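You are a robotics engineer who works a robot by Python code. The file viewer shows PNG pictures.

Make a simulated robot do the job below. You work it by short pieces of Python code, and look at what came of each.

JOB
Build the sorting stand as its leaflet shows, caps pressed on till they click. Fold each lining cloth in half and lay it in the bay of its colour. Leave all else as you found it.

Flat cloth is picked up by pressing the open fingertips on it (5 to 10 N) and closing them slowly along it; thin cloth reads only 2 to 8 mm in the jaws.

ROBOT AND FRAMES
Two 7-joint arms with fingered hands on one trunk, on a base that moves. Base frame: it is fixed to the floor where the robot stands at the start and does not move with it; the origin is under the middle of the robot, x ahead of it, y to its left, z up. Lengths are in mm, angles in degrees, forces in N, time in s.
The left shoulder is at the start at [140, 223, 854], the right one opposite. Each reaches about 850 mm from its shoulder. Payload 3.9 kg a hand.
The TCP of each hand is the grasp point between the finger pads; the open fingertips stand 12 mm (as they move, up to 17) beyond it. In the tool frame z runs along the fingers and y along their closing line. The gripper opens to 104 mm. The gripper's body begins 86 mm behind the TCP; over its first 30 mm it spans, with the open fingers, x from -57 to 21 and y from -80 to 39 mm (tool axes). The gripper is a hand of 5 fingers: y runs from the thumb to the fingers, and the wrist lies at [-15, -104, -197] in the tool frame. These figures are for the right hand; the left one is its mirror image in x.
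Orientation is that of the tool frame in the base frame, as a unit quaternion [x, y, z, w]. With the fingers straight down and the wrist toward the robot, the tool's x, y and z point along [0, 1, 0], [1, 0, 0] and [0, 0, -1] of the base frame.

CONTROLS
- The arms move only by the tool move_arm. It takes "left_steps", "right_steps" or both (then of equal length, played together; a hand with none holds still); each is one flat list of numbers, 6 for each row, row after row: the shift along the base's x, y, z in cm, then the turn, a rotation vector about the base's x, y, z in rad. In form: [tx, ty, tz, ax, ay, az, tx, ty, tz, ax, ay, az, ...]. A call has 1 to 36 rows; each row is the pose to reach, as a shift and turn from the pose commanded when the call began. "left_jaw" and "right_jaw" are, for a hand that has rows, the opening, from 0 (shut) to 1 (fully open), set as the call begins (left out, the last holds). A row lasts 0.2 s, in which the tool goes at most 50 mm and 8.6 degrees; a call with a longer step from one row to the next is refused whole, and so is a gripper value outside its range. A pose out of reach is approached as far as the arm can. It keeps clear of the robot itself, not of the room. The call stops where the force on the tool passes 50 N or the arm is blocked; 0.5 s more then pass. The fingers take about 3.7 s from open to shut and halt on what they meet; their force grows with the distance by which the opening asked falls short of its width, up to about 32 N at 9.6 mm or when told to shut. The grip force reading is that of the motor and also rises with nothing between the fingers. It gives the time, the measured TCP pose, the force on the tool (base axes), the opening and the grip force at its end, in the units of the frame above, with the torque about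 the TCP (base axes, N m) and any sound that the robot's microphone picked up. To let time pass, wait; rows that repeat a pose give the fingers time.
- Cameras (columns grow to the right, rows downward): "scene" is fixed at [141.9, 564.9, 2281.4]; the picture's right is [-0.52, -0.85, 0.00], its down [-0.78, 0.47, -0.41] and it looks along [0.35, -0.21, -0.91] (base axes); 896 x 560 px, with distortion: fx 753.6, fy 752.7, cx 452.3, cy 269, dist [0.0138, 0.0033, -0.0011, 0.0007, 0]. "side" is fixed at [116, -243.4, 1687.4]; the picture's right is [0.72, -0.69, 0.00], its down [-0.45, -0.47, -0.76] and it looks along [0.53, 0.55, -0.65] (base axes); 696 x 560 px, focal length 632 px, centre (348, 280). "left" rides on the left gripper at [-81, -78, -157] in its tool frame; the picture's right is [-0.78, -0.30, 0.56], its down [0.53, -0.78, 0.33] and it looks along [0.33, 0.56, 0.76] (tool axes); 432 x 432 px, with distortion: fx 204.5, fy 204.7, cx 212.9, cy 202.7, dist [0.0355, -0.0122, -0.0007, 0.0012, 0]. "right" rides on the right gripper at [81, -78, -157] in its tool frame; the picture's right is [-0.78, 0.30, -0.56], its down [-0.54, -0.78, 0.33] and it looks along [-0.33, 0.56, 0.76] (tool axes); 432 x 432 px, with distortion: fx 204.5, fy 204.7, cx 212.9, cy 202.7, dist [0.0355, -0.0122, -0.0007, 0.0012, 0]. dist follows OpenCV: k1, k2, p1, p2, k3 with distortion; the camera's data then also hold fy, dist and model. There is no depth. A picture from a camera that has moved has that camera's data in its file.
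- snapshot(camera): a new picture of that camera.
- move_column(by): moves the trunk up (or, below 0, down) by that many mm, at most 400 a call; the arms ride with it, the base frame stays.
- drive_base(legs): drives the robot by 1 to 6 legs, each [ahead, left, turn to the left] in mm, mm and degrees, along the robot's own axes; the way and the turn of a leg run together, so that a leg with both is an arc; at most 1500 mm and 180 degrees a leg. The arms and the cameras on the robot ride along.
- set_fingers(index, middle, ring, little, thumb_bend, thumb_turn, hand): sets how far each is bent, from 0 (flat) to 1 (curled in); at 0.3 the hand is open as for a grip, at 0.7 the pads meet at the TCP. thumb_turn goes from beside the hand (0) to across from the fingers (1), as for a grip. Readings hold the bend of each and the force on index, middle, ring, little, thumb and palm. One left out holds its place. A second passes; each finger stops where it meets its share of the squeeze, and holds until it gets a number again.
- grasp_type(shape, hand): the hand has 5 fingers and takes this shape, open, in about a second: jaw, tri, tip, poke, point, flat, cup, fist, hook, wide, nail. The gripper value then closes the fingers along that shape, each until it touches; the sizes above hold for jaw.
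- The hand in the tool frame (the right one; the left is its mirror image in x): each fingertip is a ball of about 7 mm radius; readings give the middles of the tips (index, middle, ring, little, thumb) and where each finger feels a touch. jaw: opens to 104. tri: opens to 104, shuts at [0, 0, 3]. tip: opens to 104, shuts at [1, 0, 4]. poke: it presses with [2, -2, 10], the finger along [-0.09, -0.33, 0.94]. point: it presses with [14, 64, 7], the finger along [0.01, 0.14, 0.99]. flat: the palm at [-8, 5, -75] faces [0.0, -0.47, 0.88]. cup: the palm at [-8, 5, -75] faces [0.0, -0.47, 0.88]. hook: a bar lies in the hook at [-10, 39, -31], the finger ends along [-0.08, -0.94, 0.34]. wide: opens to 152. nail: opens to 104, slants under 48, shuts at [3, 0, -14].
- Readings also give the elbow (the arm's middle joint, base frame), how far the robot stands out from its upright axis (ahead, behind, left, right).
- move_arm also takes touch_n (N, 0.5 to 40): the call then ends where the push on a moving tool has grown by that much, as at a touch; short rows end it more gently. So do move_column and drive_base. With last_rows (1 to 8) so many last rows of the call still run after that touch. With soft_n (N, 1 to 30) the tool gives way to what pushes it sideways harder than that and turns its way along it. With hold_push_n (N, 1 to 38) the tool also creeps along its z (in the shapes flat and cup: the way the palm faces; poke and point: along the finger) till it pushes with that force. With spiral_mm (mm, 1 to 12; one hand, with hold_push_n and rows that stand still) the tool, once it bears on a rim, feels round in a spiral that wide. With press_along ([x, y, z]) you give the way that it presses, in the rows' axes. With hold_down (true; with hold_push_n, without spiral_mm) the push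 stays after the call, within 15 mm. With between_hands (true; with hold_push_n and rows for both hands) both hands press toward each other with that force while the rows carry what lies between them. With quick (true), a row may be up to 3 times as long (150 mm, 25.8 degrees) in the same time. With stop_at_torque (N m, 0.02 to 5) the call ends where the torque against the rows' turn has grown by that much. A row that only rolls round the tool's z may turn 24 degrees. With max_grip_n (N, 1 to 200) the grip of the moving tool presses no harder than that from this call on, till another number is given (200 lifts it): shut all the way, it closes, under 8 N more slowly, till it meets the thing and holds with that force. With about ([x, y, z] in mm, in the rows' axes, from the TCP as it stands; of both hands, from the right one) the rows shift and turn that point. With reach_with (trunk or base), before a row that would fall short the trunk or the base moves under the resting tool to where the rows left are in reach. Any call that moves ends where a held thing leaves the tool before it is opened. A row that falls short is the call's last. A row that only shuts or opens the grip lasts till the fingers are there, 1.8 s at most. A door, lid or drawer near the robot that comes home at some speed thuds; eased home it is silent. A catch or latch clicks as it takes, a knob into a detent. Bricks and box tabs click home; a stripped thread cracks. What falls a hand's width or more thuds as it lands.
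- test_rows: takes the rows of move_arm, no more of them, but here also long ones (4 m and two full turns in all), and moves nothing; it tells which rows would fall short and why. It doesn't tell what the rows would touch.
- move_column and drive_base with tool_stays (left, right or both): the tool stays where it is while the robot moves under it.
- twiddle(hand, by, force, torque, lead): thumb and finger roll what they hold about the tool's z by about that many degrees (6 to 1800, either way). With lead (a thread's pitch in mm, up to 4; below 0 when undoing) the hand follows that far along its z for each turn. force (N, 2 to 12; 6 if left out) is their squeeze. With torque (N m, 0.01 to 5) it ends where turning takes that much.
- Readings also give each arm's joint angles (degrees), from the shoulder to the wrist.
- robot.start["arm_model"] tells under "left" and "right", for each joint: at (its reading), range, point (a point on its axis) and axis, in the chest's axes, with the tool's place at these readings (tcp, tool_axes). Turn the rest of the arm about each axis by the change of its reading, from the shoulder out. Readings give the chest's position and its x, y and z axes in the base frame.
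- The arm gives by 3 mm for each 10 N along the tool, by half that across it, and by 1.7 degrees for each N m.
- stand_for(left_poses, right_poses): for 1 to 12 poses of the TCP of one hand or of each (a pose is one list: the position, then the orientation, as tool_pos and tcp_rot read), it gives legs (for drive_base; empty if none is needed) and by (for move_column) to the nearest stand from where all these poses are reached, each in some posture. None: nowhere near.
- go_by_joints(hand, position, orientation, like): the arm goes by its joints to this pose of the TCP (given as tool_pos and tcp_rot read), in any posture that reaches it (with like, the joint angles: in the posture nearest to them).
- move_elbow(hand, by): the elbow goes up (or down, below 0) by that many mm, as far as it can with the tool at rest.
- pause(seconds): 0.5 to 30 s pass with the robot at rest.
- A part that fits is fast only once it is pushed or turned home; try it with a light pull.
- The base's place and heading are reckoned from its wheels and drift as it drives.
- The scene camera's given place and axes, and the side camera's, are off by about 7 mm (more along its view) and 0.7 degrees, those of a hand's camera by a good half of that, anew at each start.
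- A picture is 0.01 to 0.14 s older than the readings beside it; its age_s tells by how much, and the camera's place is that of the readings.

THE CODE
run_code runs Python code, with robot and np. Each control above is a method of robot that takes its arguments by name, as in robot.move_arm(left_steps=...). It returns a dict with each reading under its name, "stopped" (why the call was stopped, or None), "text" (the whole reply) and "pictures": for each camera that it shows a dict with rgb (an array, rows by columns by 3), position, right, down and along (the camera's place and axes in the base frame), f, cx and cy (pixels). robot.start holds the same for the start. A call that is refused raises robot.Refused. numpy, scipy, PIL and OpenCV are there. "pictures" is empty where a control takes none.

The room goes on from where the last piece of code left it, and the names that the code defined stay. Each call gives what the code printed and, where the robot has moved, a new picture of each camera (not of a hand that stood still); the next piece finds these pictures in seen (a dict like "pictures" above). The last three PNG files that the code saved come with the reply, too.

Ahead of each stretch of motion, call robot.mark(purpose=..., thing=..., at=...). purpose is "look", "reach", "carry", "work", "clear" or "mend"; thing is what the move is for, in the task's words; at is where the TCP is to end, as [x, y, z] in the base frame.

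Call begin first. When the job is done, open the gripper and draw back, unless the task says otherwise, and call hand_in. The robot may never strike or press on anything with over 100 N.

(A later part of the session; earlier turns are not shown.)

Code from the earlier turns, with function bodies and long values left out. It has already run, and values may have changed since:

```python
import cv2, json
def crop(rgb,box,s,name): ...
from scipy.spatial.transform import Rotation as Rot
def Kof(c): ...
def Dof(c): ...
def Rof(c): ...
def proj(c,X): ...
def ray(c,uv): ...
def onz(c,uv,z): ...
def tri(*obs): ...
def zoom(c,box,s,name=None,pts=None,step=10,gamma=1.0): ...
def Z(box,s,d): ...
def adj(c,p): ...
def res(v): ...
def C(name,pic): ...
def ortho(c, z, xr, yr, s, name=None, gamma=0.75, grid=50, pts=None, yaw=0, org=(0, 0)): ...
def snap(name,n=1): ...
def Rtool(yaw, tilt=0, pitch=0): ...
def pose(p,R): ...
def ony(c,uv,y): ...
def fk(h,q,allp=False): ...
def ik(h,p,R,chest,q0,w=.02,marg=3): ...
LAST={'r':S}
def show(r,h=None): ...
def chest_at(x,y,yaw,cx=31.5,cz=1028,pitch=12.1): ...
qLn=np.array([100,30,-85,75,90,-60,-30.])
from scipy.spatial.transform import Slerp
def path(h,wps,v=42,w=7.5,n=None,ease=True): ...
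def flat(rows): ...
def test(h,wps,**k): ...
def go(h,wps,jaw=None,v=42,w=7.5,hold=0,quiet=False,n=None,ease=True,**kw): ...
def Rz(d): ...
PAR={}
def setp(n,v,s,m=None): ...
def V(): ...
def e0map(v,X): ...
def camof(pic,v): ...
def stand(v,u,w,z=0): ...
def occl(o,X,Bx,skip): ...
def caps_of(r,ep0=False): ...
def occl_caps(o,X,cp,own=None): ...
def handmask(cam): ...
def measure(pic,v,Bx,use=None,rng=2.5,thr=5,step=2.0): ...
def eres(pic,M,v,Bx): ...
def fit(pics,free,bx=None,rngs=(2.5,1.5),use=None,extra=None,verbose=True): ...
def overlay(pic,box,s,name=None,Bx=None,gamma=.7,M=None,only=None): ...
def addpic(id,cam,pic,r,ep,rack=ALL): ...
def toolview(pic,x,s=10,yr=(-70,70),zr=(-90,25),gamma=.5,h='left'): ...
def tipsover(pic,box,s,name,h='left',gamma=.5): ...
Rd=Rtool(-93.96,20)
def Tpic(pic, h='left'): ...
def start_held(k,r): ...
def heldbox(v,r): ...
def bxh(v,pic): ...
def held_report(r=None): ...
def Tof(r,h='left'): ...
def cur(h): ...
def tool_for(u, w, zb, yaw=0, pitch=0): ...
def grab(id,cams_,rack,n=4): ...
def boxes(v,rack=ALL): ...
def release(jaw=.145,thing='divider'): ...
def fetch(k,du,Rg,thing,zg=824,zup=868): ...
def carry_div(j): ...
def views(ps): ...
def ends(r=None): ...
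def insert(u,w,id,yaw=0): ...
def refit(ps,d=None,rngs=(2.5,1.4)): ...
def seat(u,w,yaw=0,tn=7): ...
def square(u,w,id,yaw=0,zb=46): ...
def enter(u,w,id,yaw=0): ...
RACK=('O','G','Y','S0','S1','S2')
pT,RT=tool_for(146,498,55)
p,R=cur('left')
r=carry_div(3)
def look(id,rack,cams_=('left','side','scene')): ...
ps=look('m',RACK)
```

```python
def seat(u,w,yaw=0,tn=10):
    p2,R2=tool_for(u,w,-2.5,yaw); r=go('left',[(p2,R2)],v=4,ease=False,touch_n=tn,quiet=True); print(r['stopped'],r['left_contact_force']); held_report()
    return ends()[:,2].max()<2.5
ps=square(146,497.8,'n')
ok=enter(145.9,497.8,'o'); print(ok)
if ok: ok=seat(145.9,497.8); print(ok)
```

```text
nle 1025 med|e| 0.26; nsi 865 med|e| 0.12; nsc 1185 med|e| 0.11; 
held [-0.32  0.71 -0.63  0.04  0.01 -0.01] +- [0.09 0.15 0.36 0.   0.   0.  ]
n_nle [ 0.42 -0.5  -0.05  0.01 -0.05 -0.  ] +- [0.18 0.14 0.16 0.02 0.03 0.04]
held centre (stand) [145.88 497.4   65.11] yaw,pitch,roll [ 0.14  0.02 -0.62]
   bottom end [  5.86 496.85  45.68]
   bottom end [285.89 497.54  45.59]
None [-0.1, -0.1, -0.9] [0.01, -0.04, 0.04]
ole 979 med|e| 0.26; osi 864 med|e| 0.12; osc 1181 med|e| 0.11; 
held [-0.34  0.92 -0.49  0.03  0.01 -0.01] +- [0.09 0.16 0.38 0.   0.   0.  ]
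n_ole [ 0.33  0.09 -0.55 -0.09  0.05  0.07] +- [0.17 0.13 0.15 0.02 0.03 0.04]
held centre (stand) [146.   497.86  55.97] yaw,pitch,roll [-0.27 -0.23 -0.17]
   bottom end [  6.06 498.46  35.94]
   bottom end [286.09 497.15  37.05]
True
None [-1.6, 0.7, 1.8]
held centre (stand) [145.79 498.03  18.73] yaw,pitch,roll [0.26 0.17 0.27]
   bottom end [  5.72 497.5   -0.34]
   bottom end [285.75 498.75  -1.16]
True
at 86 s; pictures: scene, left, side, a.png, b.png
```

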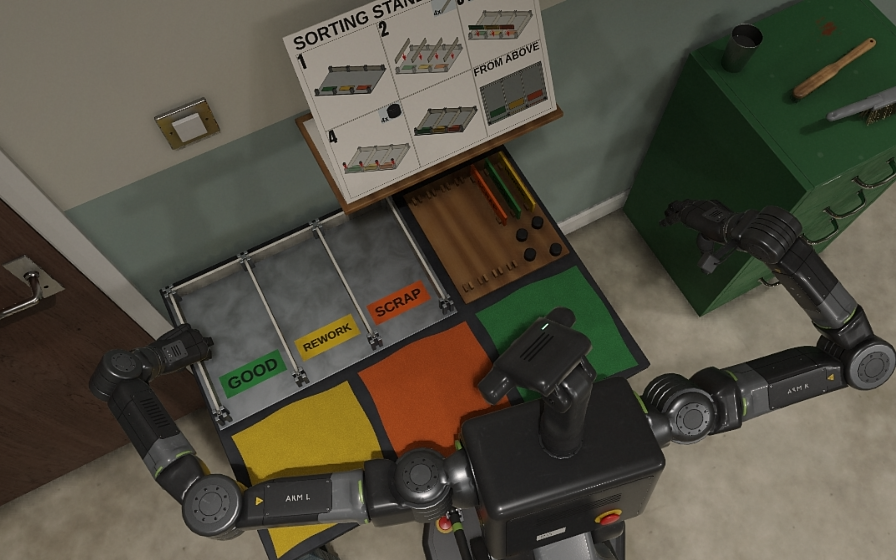

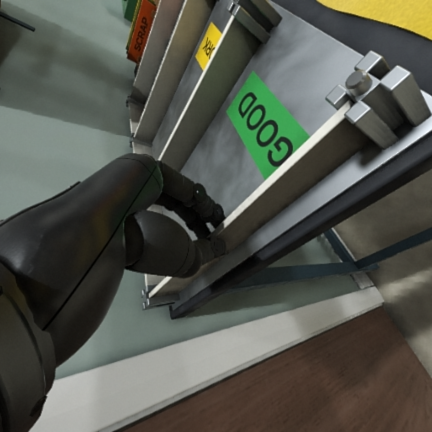

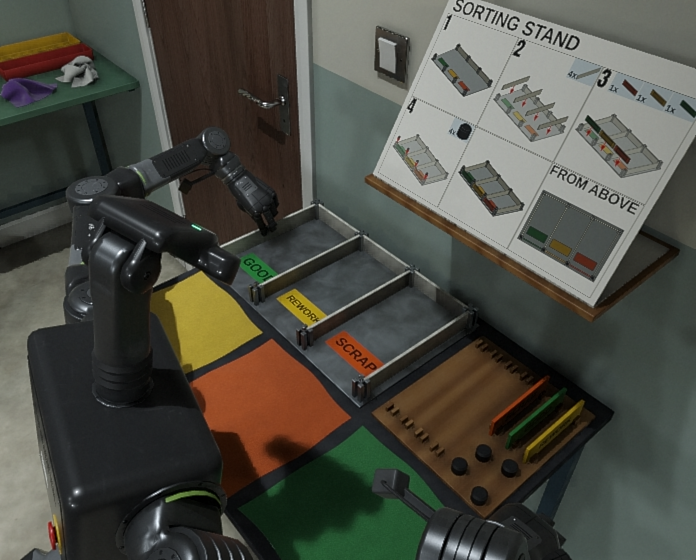

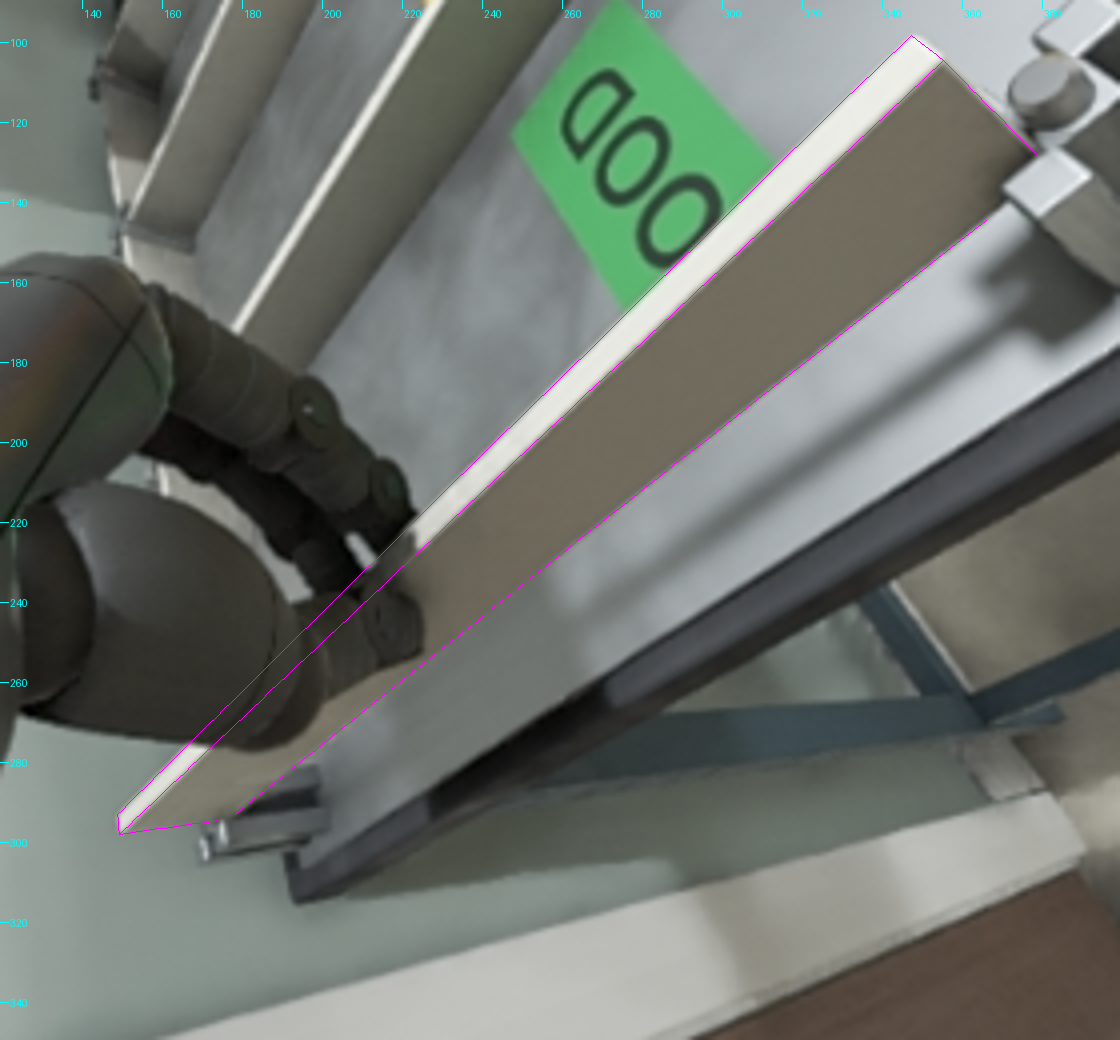

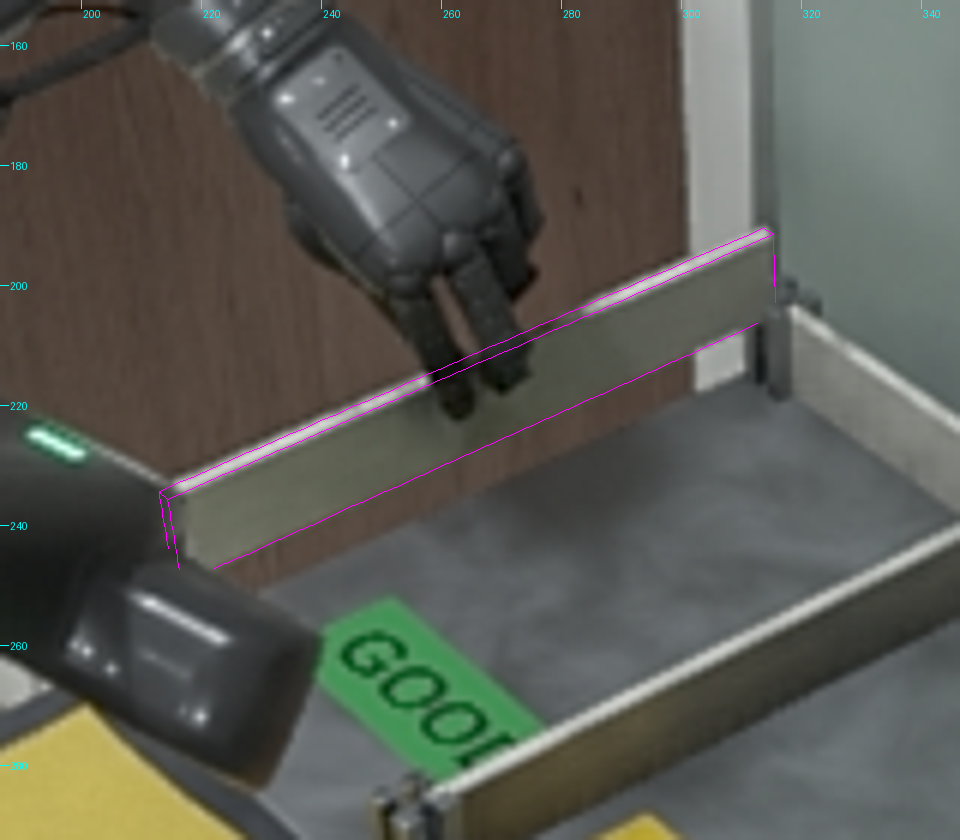

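```python
def rows_abs(h,wps):
    p0,R0=cur(h); return np.array([np.r_[(np.array(p)-p0)/10,(R*R0.inv()).as_rotvec()] for p,R in wps])
def tr(h,wps):
    t=robot.test_rows(**{h+'_steps':flat(rows_abs(h,wps))}); print(t['text'].split('\n')[0][:600]); return t
v=V(); ch=chest_at(199.4,306.5,-15.6)
for tl in (8,14):
  Rf=Rtool(-93.93,tl); Rp=Rtool(-3.93,tl,3)
  for k,w in (('Y',249),('G',415),('O',83)):
    q=v['r_'+k]; g=np.array([q[0],q[1],824])+Rz(q[2])@[-8,0,0]; pl=stand(v,0,w-8,32)
    print(tl,k,np.round(ik('left',g,Rf,ch,qLn)[0]),np.round(ik('left',pl+[0,0,55],Rp,ch,qLn)[0]),np.round(ik('left',pl,Rp,ch,qLn)[0]))
    tr('left',[((780,400,860),Rf),(g+[0,0,30],Rf),(g,Rf),(g+[-60,0,60],Rf),((pl+g)/2+[-30,0,60],Rtool(-50,tl)),(pl+[0,0,55],Rp),(pl,Rp)])
```

```text
8 Y [102. -20. -88.  13. 111. -59. -54.] [105.  78. -78. 141.  67. -95.  69.] [ 96.  79. -82. 141.  57. -89.  71.]
left hand would fall short: row 2, 3 (row 2: the arm is stretched; short by 13.0 mm and 0.0 degrees; another posture of the arm reaches the last pose; with reach_with the robot looks for a place from which the rows are in reach)
8 G [ 99.  -9. -79.  31.  98. -61. -46.] [106. 107. -81. 130.  73. -77.  33.] [103. 109. -90. 131.  64. -67.  37.]
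every row is in reach
8 O [ 98.   0. -80.  45.  97. -60. -41.] [ 107.   40.  -82.  132.   67. -109.   94.] [  92.   40.  -79.  133.   54. -111.   93.]
every row is in reach
14 Y [100. -15. -80.  26.  95. -56. -47.] [ 105.   73.  -79.  141.   65. -102.   69.] [ 95.  74. -82. 141.  55. -98.  72.]
every row is in reach
14 G [ 99.  -4. -82.  43.  93. -55. -39.] [106. 105. -81. 132.  67. -81.  35.] [103. 106. -90. 134.  58. -72.  40.]
every row is in reach
14 O [ 99.   4. -83.  54.  92. -55. -36.] [ 110.   36.  -86.  130.   69. -112.   94.] [ 100.   36.  -88.  131.   58. -112.   95.]
every row is in reach
at 86 s; pictures: scene, side
```

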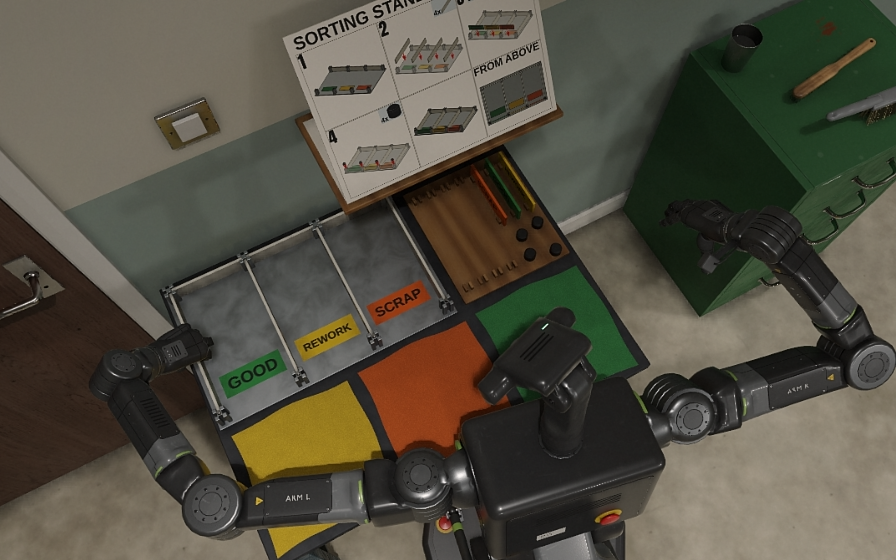

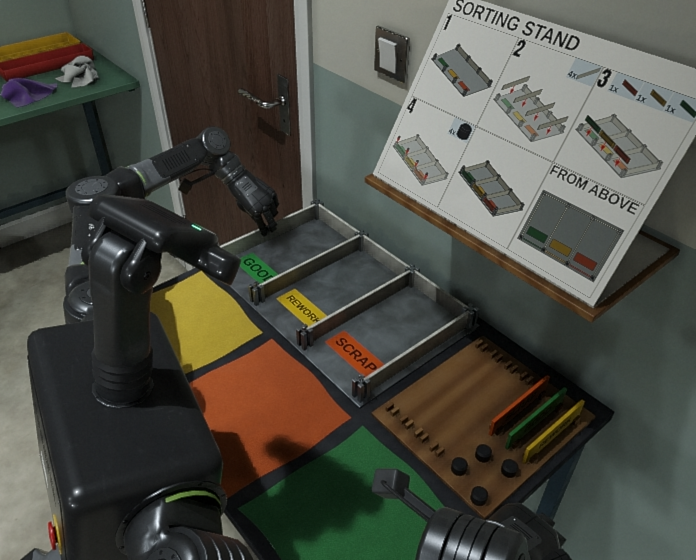

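```python
def fetch_f(k,du,tl,thing,via,zg=824):
    v=V(); q=v['r_'+k]; g=np.array([q[0],q[1],0])+Rz(q[2])@[du,-.4,0]; p,R=cur('left'); Rg=Rtool(-93.93,tl)
    robot.mark(purpose='reach',thing=thing,at=[float(g[0]),float(g[1]),zg])
    wp=[((p[0],p[1],p[2]+24),R)]+via+[((g[0]-8,g[1]+22,853),Rg),((g[0],g[1],zg+22),Rg)]
    r=go('left',wp,quiet=True); assert r['stopped'] is None,r['stopped']
    r=go('left',[((g[0],g[1],zg),Rg)],v=8,touch_n=4,quiet=True); assert r['stopped'] is None,r['stopped']
    r=go('left',[(cur('left')[0],None)],jaw=0,hold=2); start_held(k,r); return r
release(); RACK=('O','G','S0','S1','S2','S3')
r=fetch_f('Y',-14,14,'yellow front',[((810,720,862),Rtool(-93.9,20)),((770,380,862),Rtool(-93.9,17))])
```

```text
t 96.3 stopped None base [199.4, 306.5, -15.6] chest [227.5, 296.2, 1030.6]
left p [800.0, -28.9, 824.2] F [-0.5, -0.8, -0.3] M [0.01, -0.02, -0.01] w 0.0 g 32.2 ff [15.2, 15.4, 0.1, 0.0, 29.9, 0.0]
    q [99.6, -12.8, -83.3, 31.6, 95.4, -54.6, -43.0] el [603.0, 331.0, 1014.1]
    left_mean force : [-0.3, -0.53, -0.03]
    left_touch : [[-8.8, 2.9, 3.8], [9.4, 3.5, 4.0], None, None, [0.2, -2.9, 3.0]]
    right_mean force : [-0.03, -0.26, -0.19]
    left joints allow a turn about the tool's z of : [0.0, -90.0]
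at 96 s; pictures: scene, left, side
```

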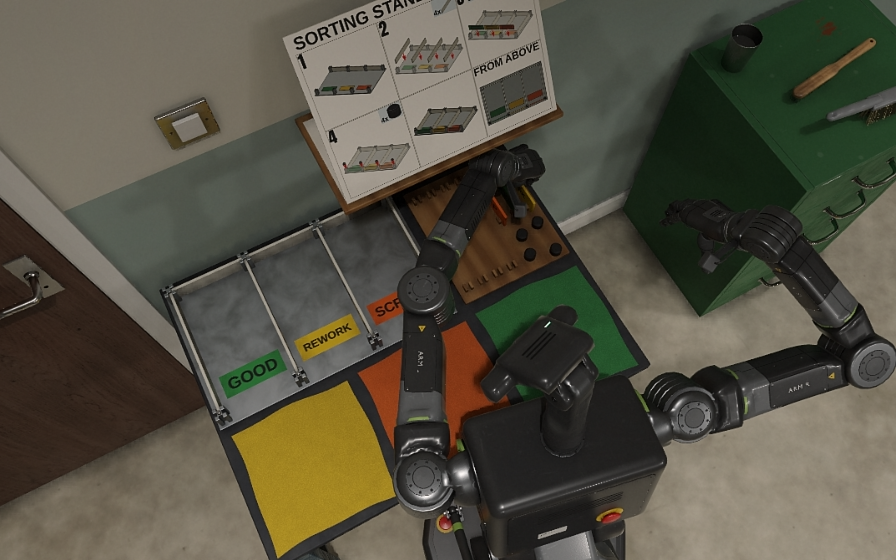

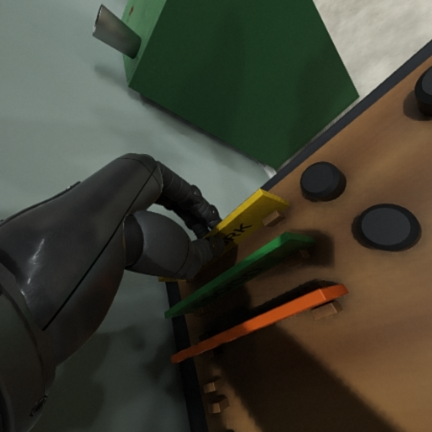

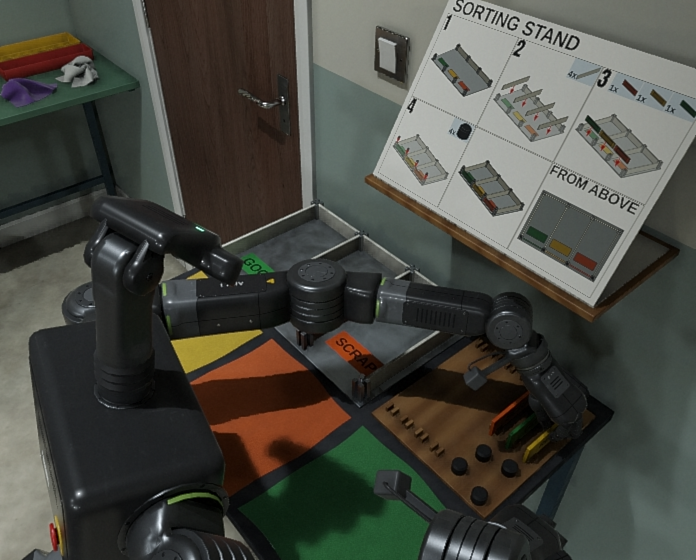

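```python
capv=grab('p',['left'],RACK)
def Ryaw(R,d): return Rot.from_euler('z',d,degrees=True)*R
def carry_front(j,thing):
    p,R=cur('left'); pT,RT=tool_for(0,83+j*166,56,90)
    robot.mark(purpose='carry',thing=thing,at=[float(x) for x in pT-[0,0,56]])
    sl=Slerp([0,1],Rot.concatenate([R,RT])); z=p[2]+63
    a=np.array([p[0]-70,p[1]+15,z]); b=np.array([pT[0]-2,pT[1]-25,z])
    m=(a+b)/2; m[0]-=10
    wp=[(p+[0,0,22],R),(p+[-25,0,46],R),(a,sl(.05)),(m,sl(.5)),(b,sl(.98)),(pT,RT)]
    t=robot.test_rows(left_steps=flat(path('left',wp,v=36)))['text'].split('\n')[0]; print(t); assert t.startswith('every')
    return go('left',wp,v=36)
PAR['held'][0][3]=.04
r=carry_front(1,'yellow front')
ps=look('q',RACK)
def views(ps):
    overlay(ps[0],(110,140,330,330),5,'a.png',Bx=bxh(V(),ps[0]),only=lambda n:n=='held')
    for p_,nm in zip(ps[1:],('b.png','c.png')):
        u=proj(camof(p_,V()),bxh(V(),p_)['held'][0]).astype(int)
        overlay(p_,(u[0]-55,u[1]-40,u[0]+55,u[1]+50),8,nm,Bx=bxh(V(),p_),only=lambda n:n=='held')
views(ps)
```

```text
left hand would fall short: row 20 (row 20: joint 4 at its end (1 is at the shoulder); short by 23.0 mm and 1.0 degrees; the last pose is in reach with the trunk moved by 50.0 mm; with reach_with the robot looks for a place from which the rows are in reach)
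Traceback (most recent call last):
  File "code40", line 14, in <module>
    r=carry_front(1,'yellow front')
  File "code40", line 11, in carry_front
    t=robot.test_rows(left_steps=flat(path('left',wp,v=36)))['text'].split('\n')[0]; print(t); assert t.startswith('every')
                                                                                                      ~~~~~~~~~~~~^^^^^^^^^
AssertionError
at 96 s; pictures: scene, side
```

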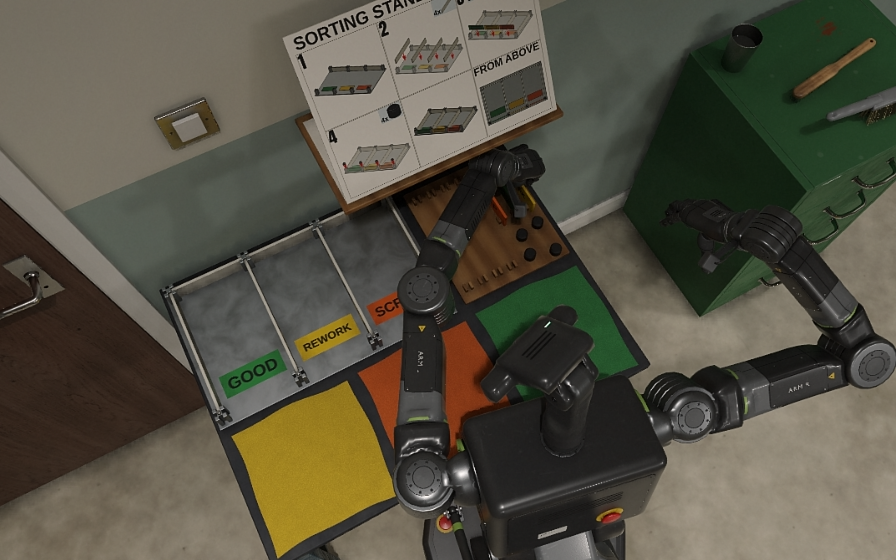

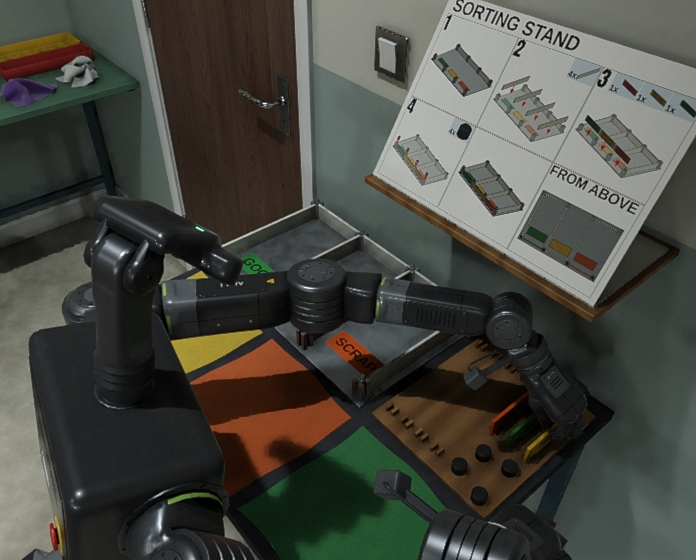

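```python
def carry_front(j,thing,dx=0):
    p,R=cur('left'); pT,RT=tool_for(dx,83+j*166,56 if dx==0 else 64,90)
    robot.mark(purpose='carry',thing=thing,at=[float(x) for x in tool_for(0,83+j*166,0,90)[0]])
    sl=Slerp([0,1],Rot.concatenate([R,RT])); z=p[2]+63
    a=np.array([p[0]-70,p[1]+15,z]); b=np.array([pT[0]+4,pT[1]-25,z])
    m=(a+b)/2; m[0]-=5
    wp=[(p+[0,0,22],R),(p+[-25,0,46],R),(a,sl(.05)),(m,sl(.5)),(b,sl(.97)),(pT,RT)]
    t=robot.test_rows(left_steps=flat(path('left',wp,v=36)))['text'].split('\n')[0]; print(t); assert t.startswith('every')
    return go('left',wp,v=36)
r=carry_front(1,'yellow front',dx=35)
r=robot.move_column(by=50,tool_stays='both'); show(r)
pT,RT=tool_for(0,249,56,90); tr('left',[(pT,RT),(pT-[0,0,58],RT)])
tr('left',[((740,100,860),Rtool(-80,14)),((808,7,850),Rtool(-93.9,14)),((808,7,824),Rtool(-93.9,14))])
ps=look('q',RACK)
def views(ps):
    overlay(ps[0],(110,140,330,330),5,'a.png',Bx=bxh(V(),ps[0]),only=lambda n:n=='held')
    for p_,nm in zip(ps[1:],('b.png','c.png')):
        u=proj(camof(p_,V()),bxh(V(),p_)['held'][0]).astype(int)
        overlay(p_,(u[0]-55,u[1]-40,u[0]+55,u[1]+50),8,nm,Bx=bxh(V(),p_),only=lambda n:n=='held')
views(ps)
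```

```text
every row is in reach
t 101.6 stopped None base [199.4, 306.5, -15.6] chest [226.9, 298.9, 1030.4]
left p [694.3, 494.3, 886.1] F [0.1, 0.1, -0.6] M [0.0, 0.0, 0.03] w 0.0 g 31.8 ff [15.3, 14.8, 0.0, 0.0, 30.2, 0.0]
    q [129.2, 71.2, -106.8, 137.9, 61.7, -92.2, 71.5] el [514.0, 766.0, 1075.0]
    left_touch : [[-7.8, 3.4, 4.0], [8.8, 3.2, 2.5], None, None, [0.9, -3.1, 3.0]]
    left joints allow a turn about the tool's z of : [240.0, -100.0]
t 103.2 stopped None base [199.4, 306.5, -15.6] chest [206.4, 304.5, 1082.3]
left p [694.0, 494.1, 885.4] F [0.1, 0.1, -0.4] M [-0.01, 0.01, 0.02] w 0.0 g 32.0 ff [15.3, 14.9, 0.1, 0.1, 30.1, 0.0]
    q [119.8, 68.5, -114.9, 134.9, 51.7, -85.2, 76.4] el [509.0, 762.0, 1122.1]
right p [439.1, -137.2, 1014.9] F [-0.1, -0.1, -0.4] M [0.03, -0.06, 0.01] w 103.7 g 0.1 ff [0.0, 0.1, 0.0, 0.1, 0.0, 0.0]
    q [127.6, 96.7, -87.0, 129.1, -83.4, 82.6, -160.4] el [81.0, -232.0, 1069.0]
    left_touch : [[-7.7, 3.1, 4.3], [9.1, 3.2, 2.9], None, None, [0.9, -2.4, 3.1]]
every row is in reach
every row is in reach
qle 921 med|e| 0.19; qsi 877 med|e| 0.13; qsc 733 med|e| 0.13; 
held [ 0.4   0.58 -0.39  0.05  0.01  0.  ] +- [0.38 0.59 0.82 0.01 0.01 0.01]
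n_qle [-0.07  0.43  0.27  0.05  0.01 -0.05] +- [0.22 0.16 0.14 0.03 0.04 0.03]
held centre (stand) [ 33.9  249.66  82.49] yaw,pitch,roll [89.96  0.75  0.94]
   bottom end [ 33.53 172.41  64.03]
   bottom end [ 33.64 326.39  62.01]
at 103 s; pictures: scene, left, side, a.png, b.png, c.png
```

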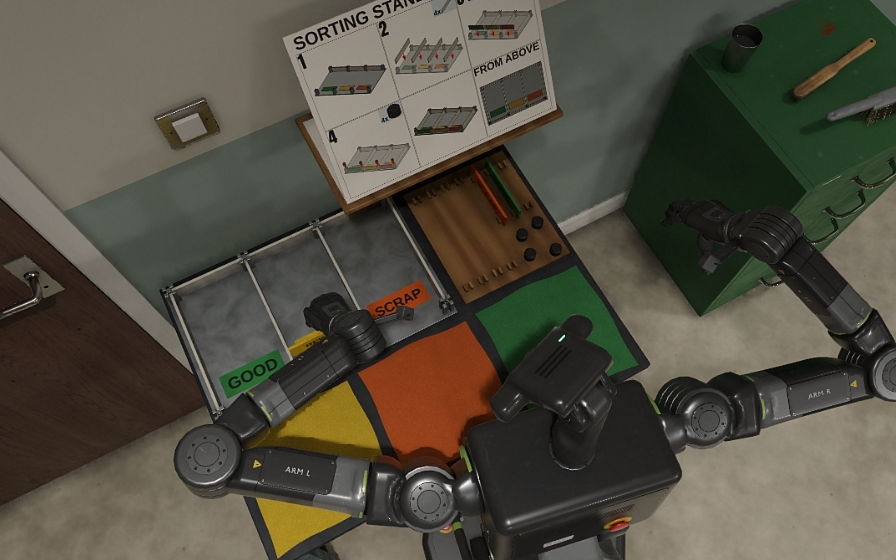

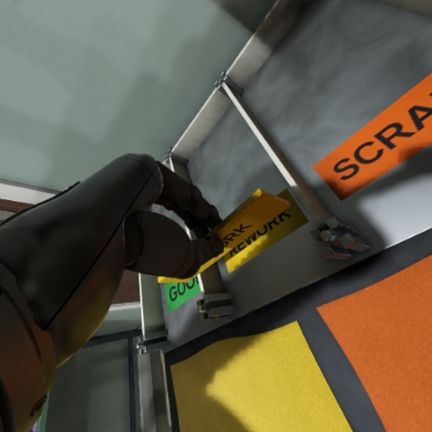

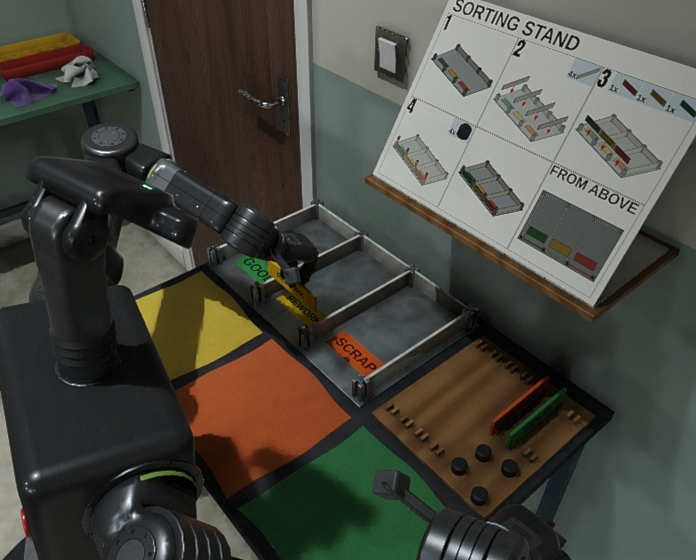

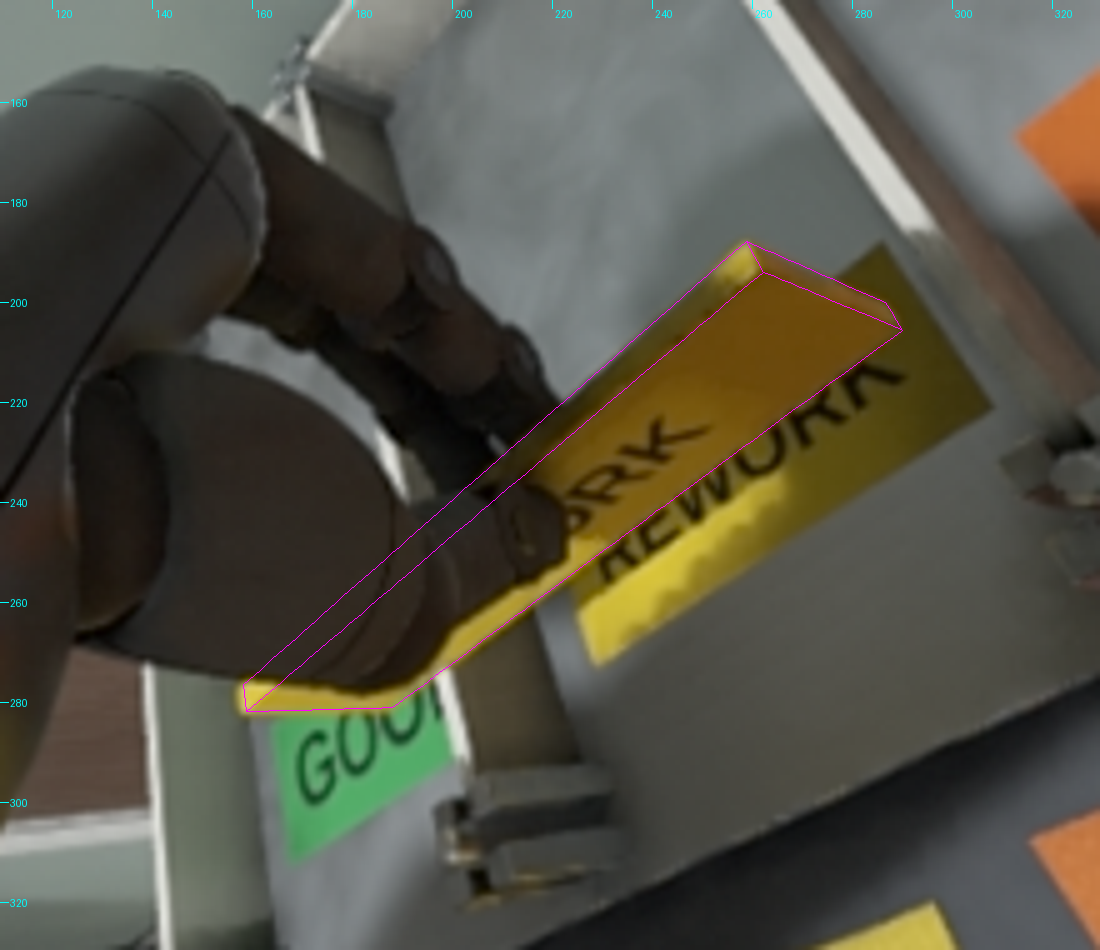

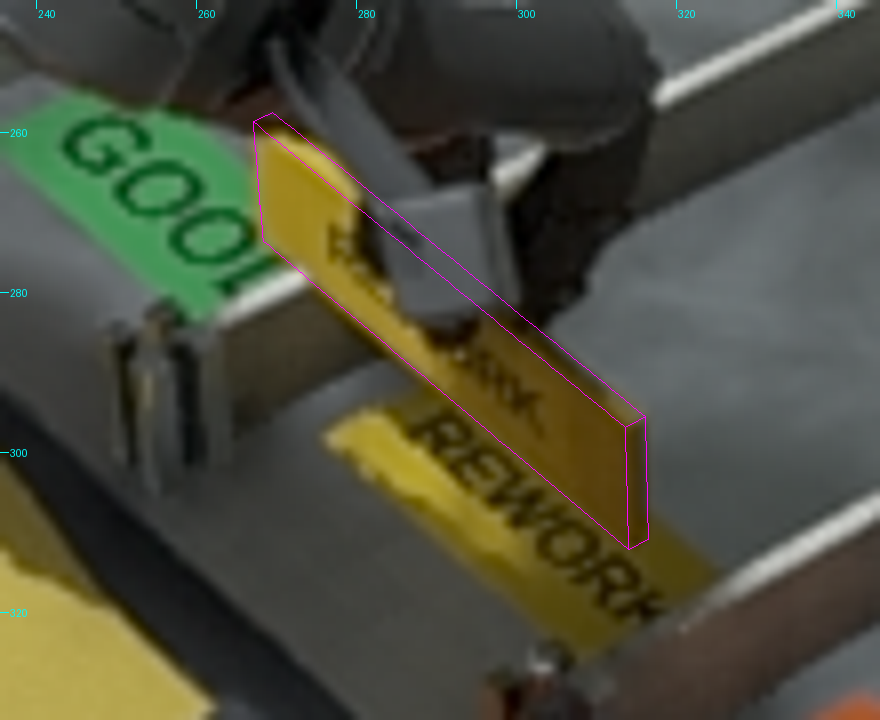

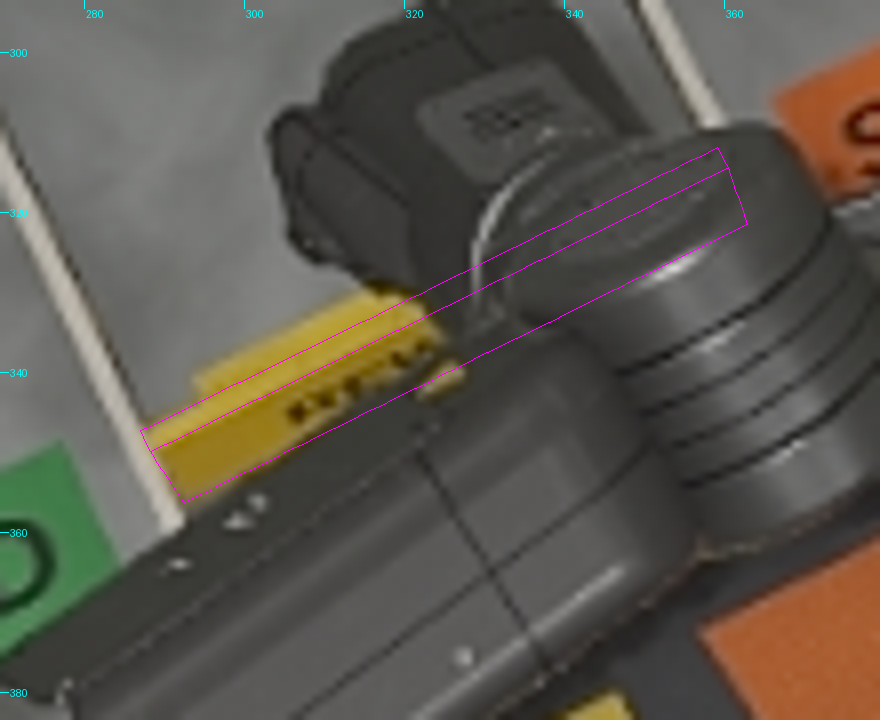

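```python
def caps_of(r,ep0=False):
    out=[]; cp=np.array(r['chest position']); cR=np.array(r['chest axes']).T
    for h,sg in(('left',1),('right',-1)):
        p=np.array(r[h+'_tool_pos']);R=Rot.from_quat(r[h+'_tcp_rot']).as_matrix(); T=lambda x,y,z:p+R@[sg*x,y,z]
        el=np.array(r[h+'_elbow']); sh=cp+cR@[37,sg*223,0]; tips=np.array(r[h+'_fingertips'])@R.T+p
        out+=[(h,sh,el,55),(h,el,T(15,-104,-197),40),(h,T(15,-104,-197),T(12,-30,-115),36),(h,T(12,-30,-115),T(16,12,-72),38),(h,T(15,-104,-197),T(-90,-90,-172),9),(h,T(-88,-88,-170),T(-87,-87,-169),22)]
        for i in range(4):
            k=T(-8+19*i,33,-60); out.append((h+'f',k,tips[i],11))
        out.append((h+'f',T(-3,-30,-60),tips[4],12))
    out.append(('body',cp+cR@[60,0,250],cp+cR@[120,0,260],120)); out.append(('body',cp+cR@[0,-80,0],cp+cR@[0,80,0],140))
    return out
def handmask(cam):
    m=np.zeros((432,432),np.uint8)
    pl=np.array([(0,215),(80,176),(128,150),(158,154),(185,175),(224,222),(226,250),(203,266),(186,280),(125,269),(100,335),(62,372),(50,432),(0,432)])
    if cam=='right': pl[:,0]=np.where(pl[:,0]==0,432,426-pl[:,0])
    cv2.fillPoly(m,[pl.astype(np.int32)],1); return m>0
ps=look('q',RACK)
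pT,RT=tool_for(0,249,55,90); p1,R1=tool_for(5,249,61,90)
r=go('left',[(p1,R1),(pT,RT)],v=12,quiet=True)
ps=look('r',RACK); views(ps)
```

```text
qle 997 med|e| 0.19; qsi 940 med|e| 0.13; qsc 867 med|e| 0.12; 
held [ 0.6   0.82 -0.12  0.06 -0.    0.01] +- [0.34 0.29 0.57 0.01 0.01 0.  ]
n_qle [-0.05  0.42  0.27  0.05  0.01 -0.05] +- [0.22 0.15 0.14 0.03 0.04 0.03]
held centre (stand) [ 33.66 249.86  82.76] yaw,pitch,roll [90.36  0.23  1.12]
   bottom end [ 33.77 172.78  63.6 ]
   bottom end [ 32.79 326.77  62.97]
rle 931 med|e| 0.22; rsi 919 med|e| 0.14; rsc 945 med|e| 0.12; 
held [ 0.4   0.32  0.08  0.05 -0.    0.01] +- [0.35 0.29 0.6  0.01 0.01 0.  ]
n_rle [-0.17  0.16 -0.37  0.    0.02 -0.04] +- [0.2  0.15 0.15 0.03 0.04 0.03]
held centre (stand) [  0.34 248.52  75.47] yaw,pitch,roll [90.55 -0.22  0.06]
   bottom end [  1.06 171.6   55.7 ]
   bottom end [ -0.42 325.59  56.29]
at 104 s; pictures: scene, left, side, a.png, b.png, c.png
```

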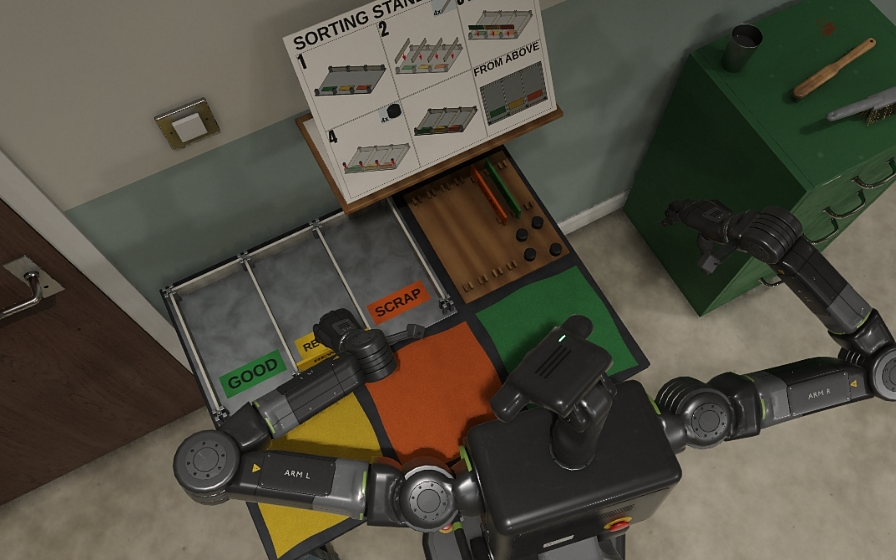

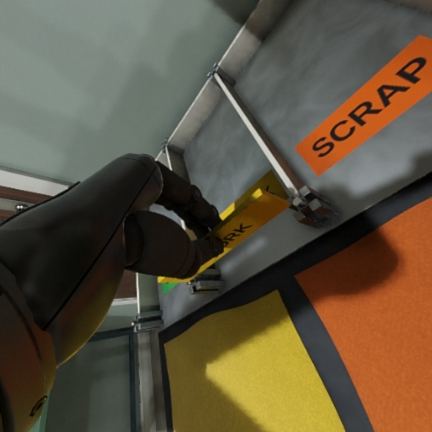

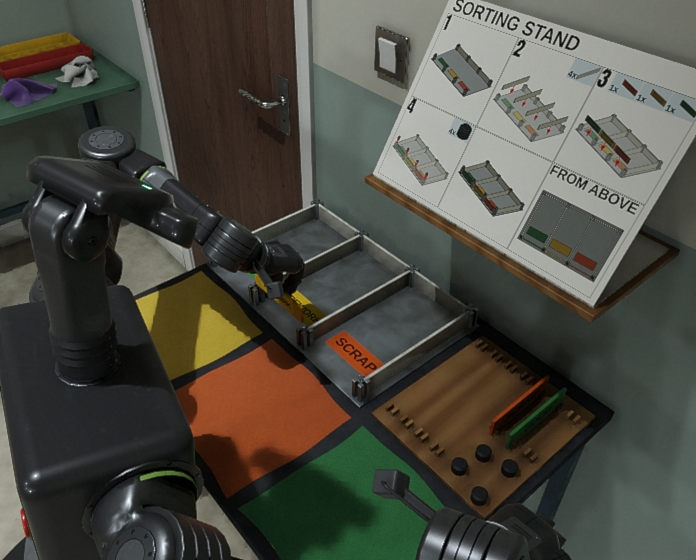

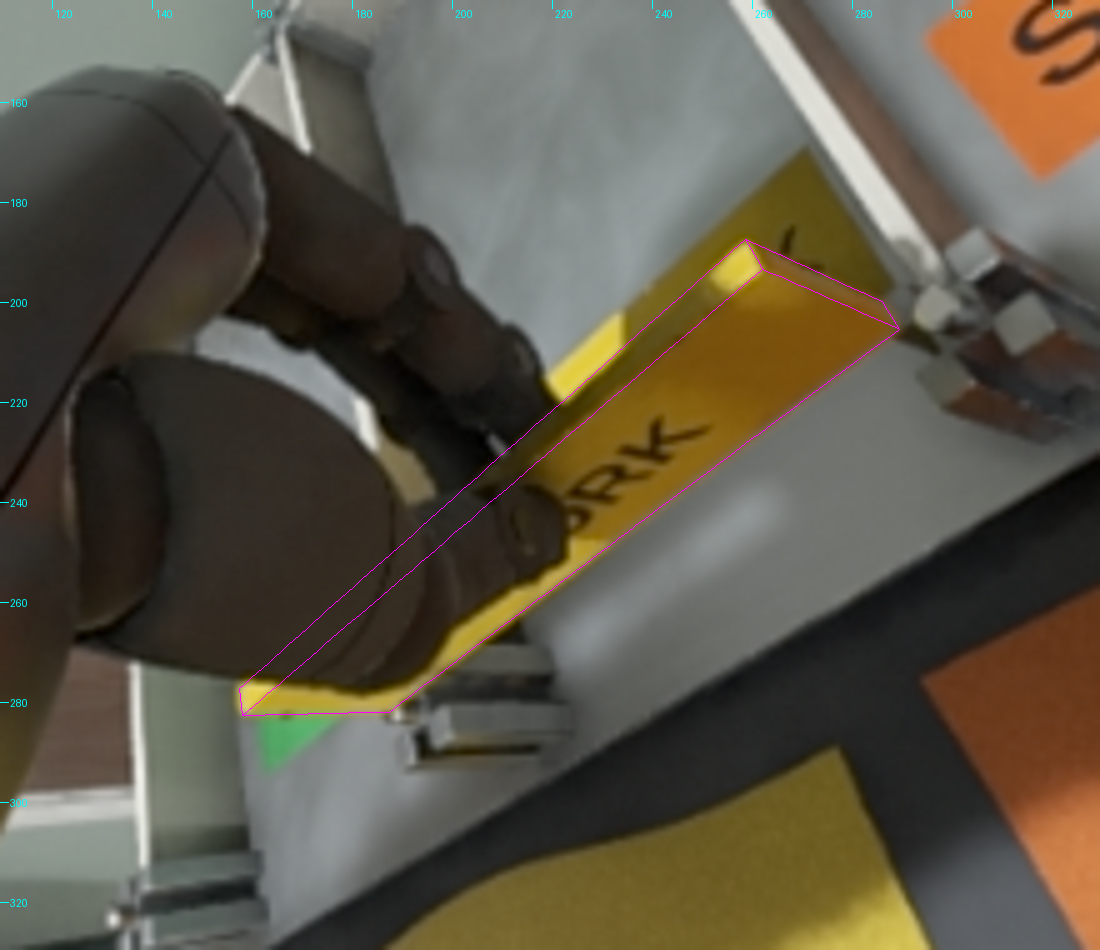

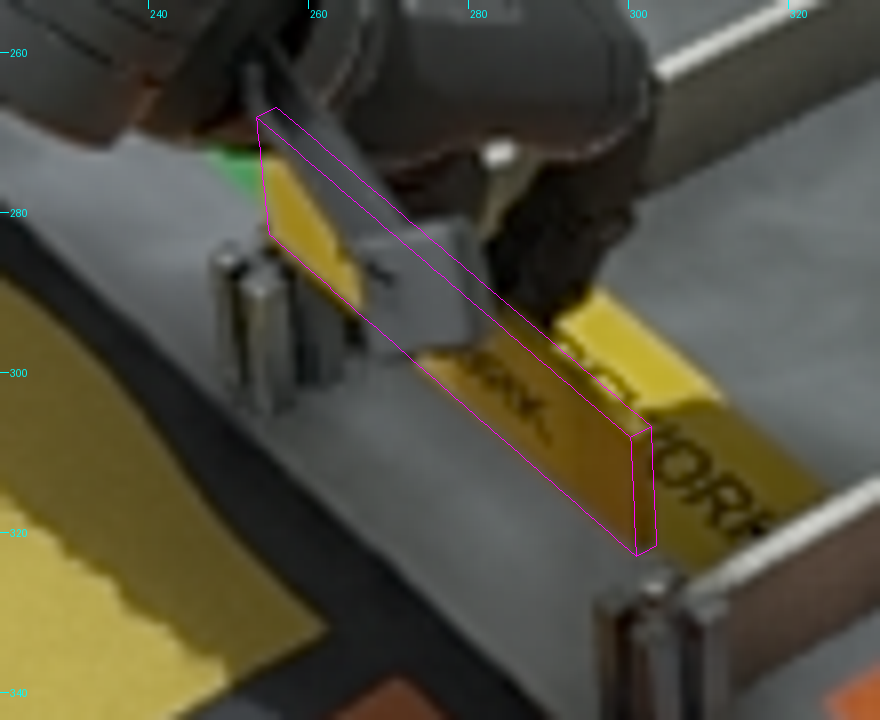

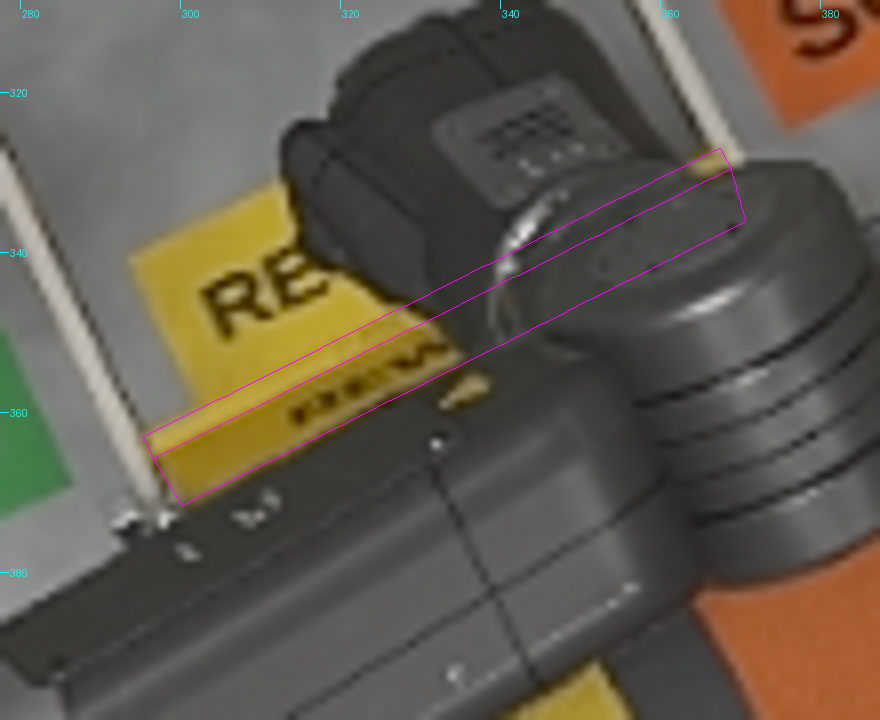

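```python
def enter(u,w,id,yaw=0):
    z0=ends()[:,2].mean()
    pT,RT=tool_for(u,w,min(z0-1,52),yaw); p1,R1=tool_for(u,w,45,yaw); p2,R2=tool_for(u,w,36.5,yaw)
    r=go('left',[(pT,RT),(p1,R1),(p2,R2)],v=3,w=.5,ease=False,touch_n=4,quiet=True); print(r['stopped'],r['left_contact_force'],r['left_moment'])
    ps=look(id,RACK); views(ps); return ends()[:,2].max()<40
ok=enter(0,248.9,'s',90); print(ok)
if ok: ok=seat(0,248.9,90); print(ok)
```

```text
None [0.3, 0.0, -0.5] [0.02, 0.01, 0.04]
sle 936 med|e| 0.23; ssi 906 med|e| 0.13; ssc 985 med|e| 0.12; 
held [ 0.54  0.43  0.04  0.05 -0.    0.01] +- [0.37 0.29 0.6  0.01 0.01 0.  ]
n_sle [-0.34  0.26 -0.35  0.02  0.03 -0.04] +- [0.18 0.14 0.13 0.03 0.03 0.03]
held centre (stand) [  0.21 249.29  56.08] yaw,pitch,roll [90.01  0.19 -0.4 ]
   bottom end [  0.36 172.23  36.86]
   bottom end [  0.34 326.23  36.35]
True
None [0.9, 0.8, 3.3]
held centre (stand) [  0.11 248.65  18.76] yaw,pitch,roll [89.65 -0.12 -0.2 ]
   bottom end [ -0.29 171.69  -0.88]
   bottom end [  0.64 325.69  -0.56]
True
at 109 s; pictures: scene, left, side, a.png, b.png, c.png
```

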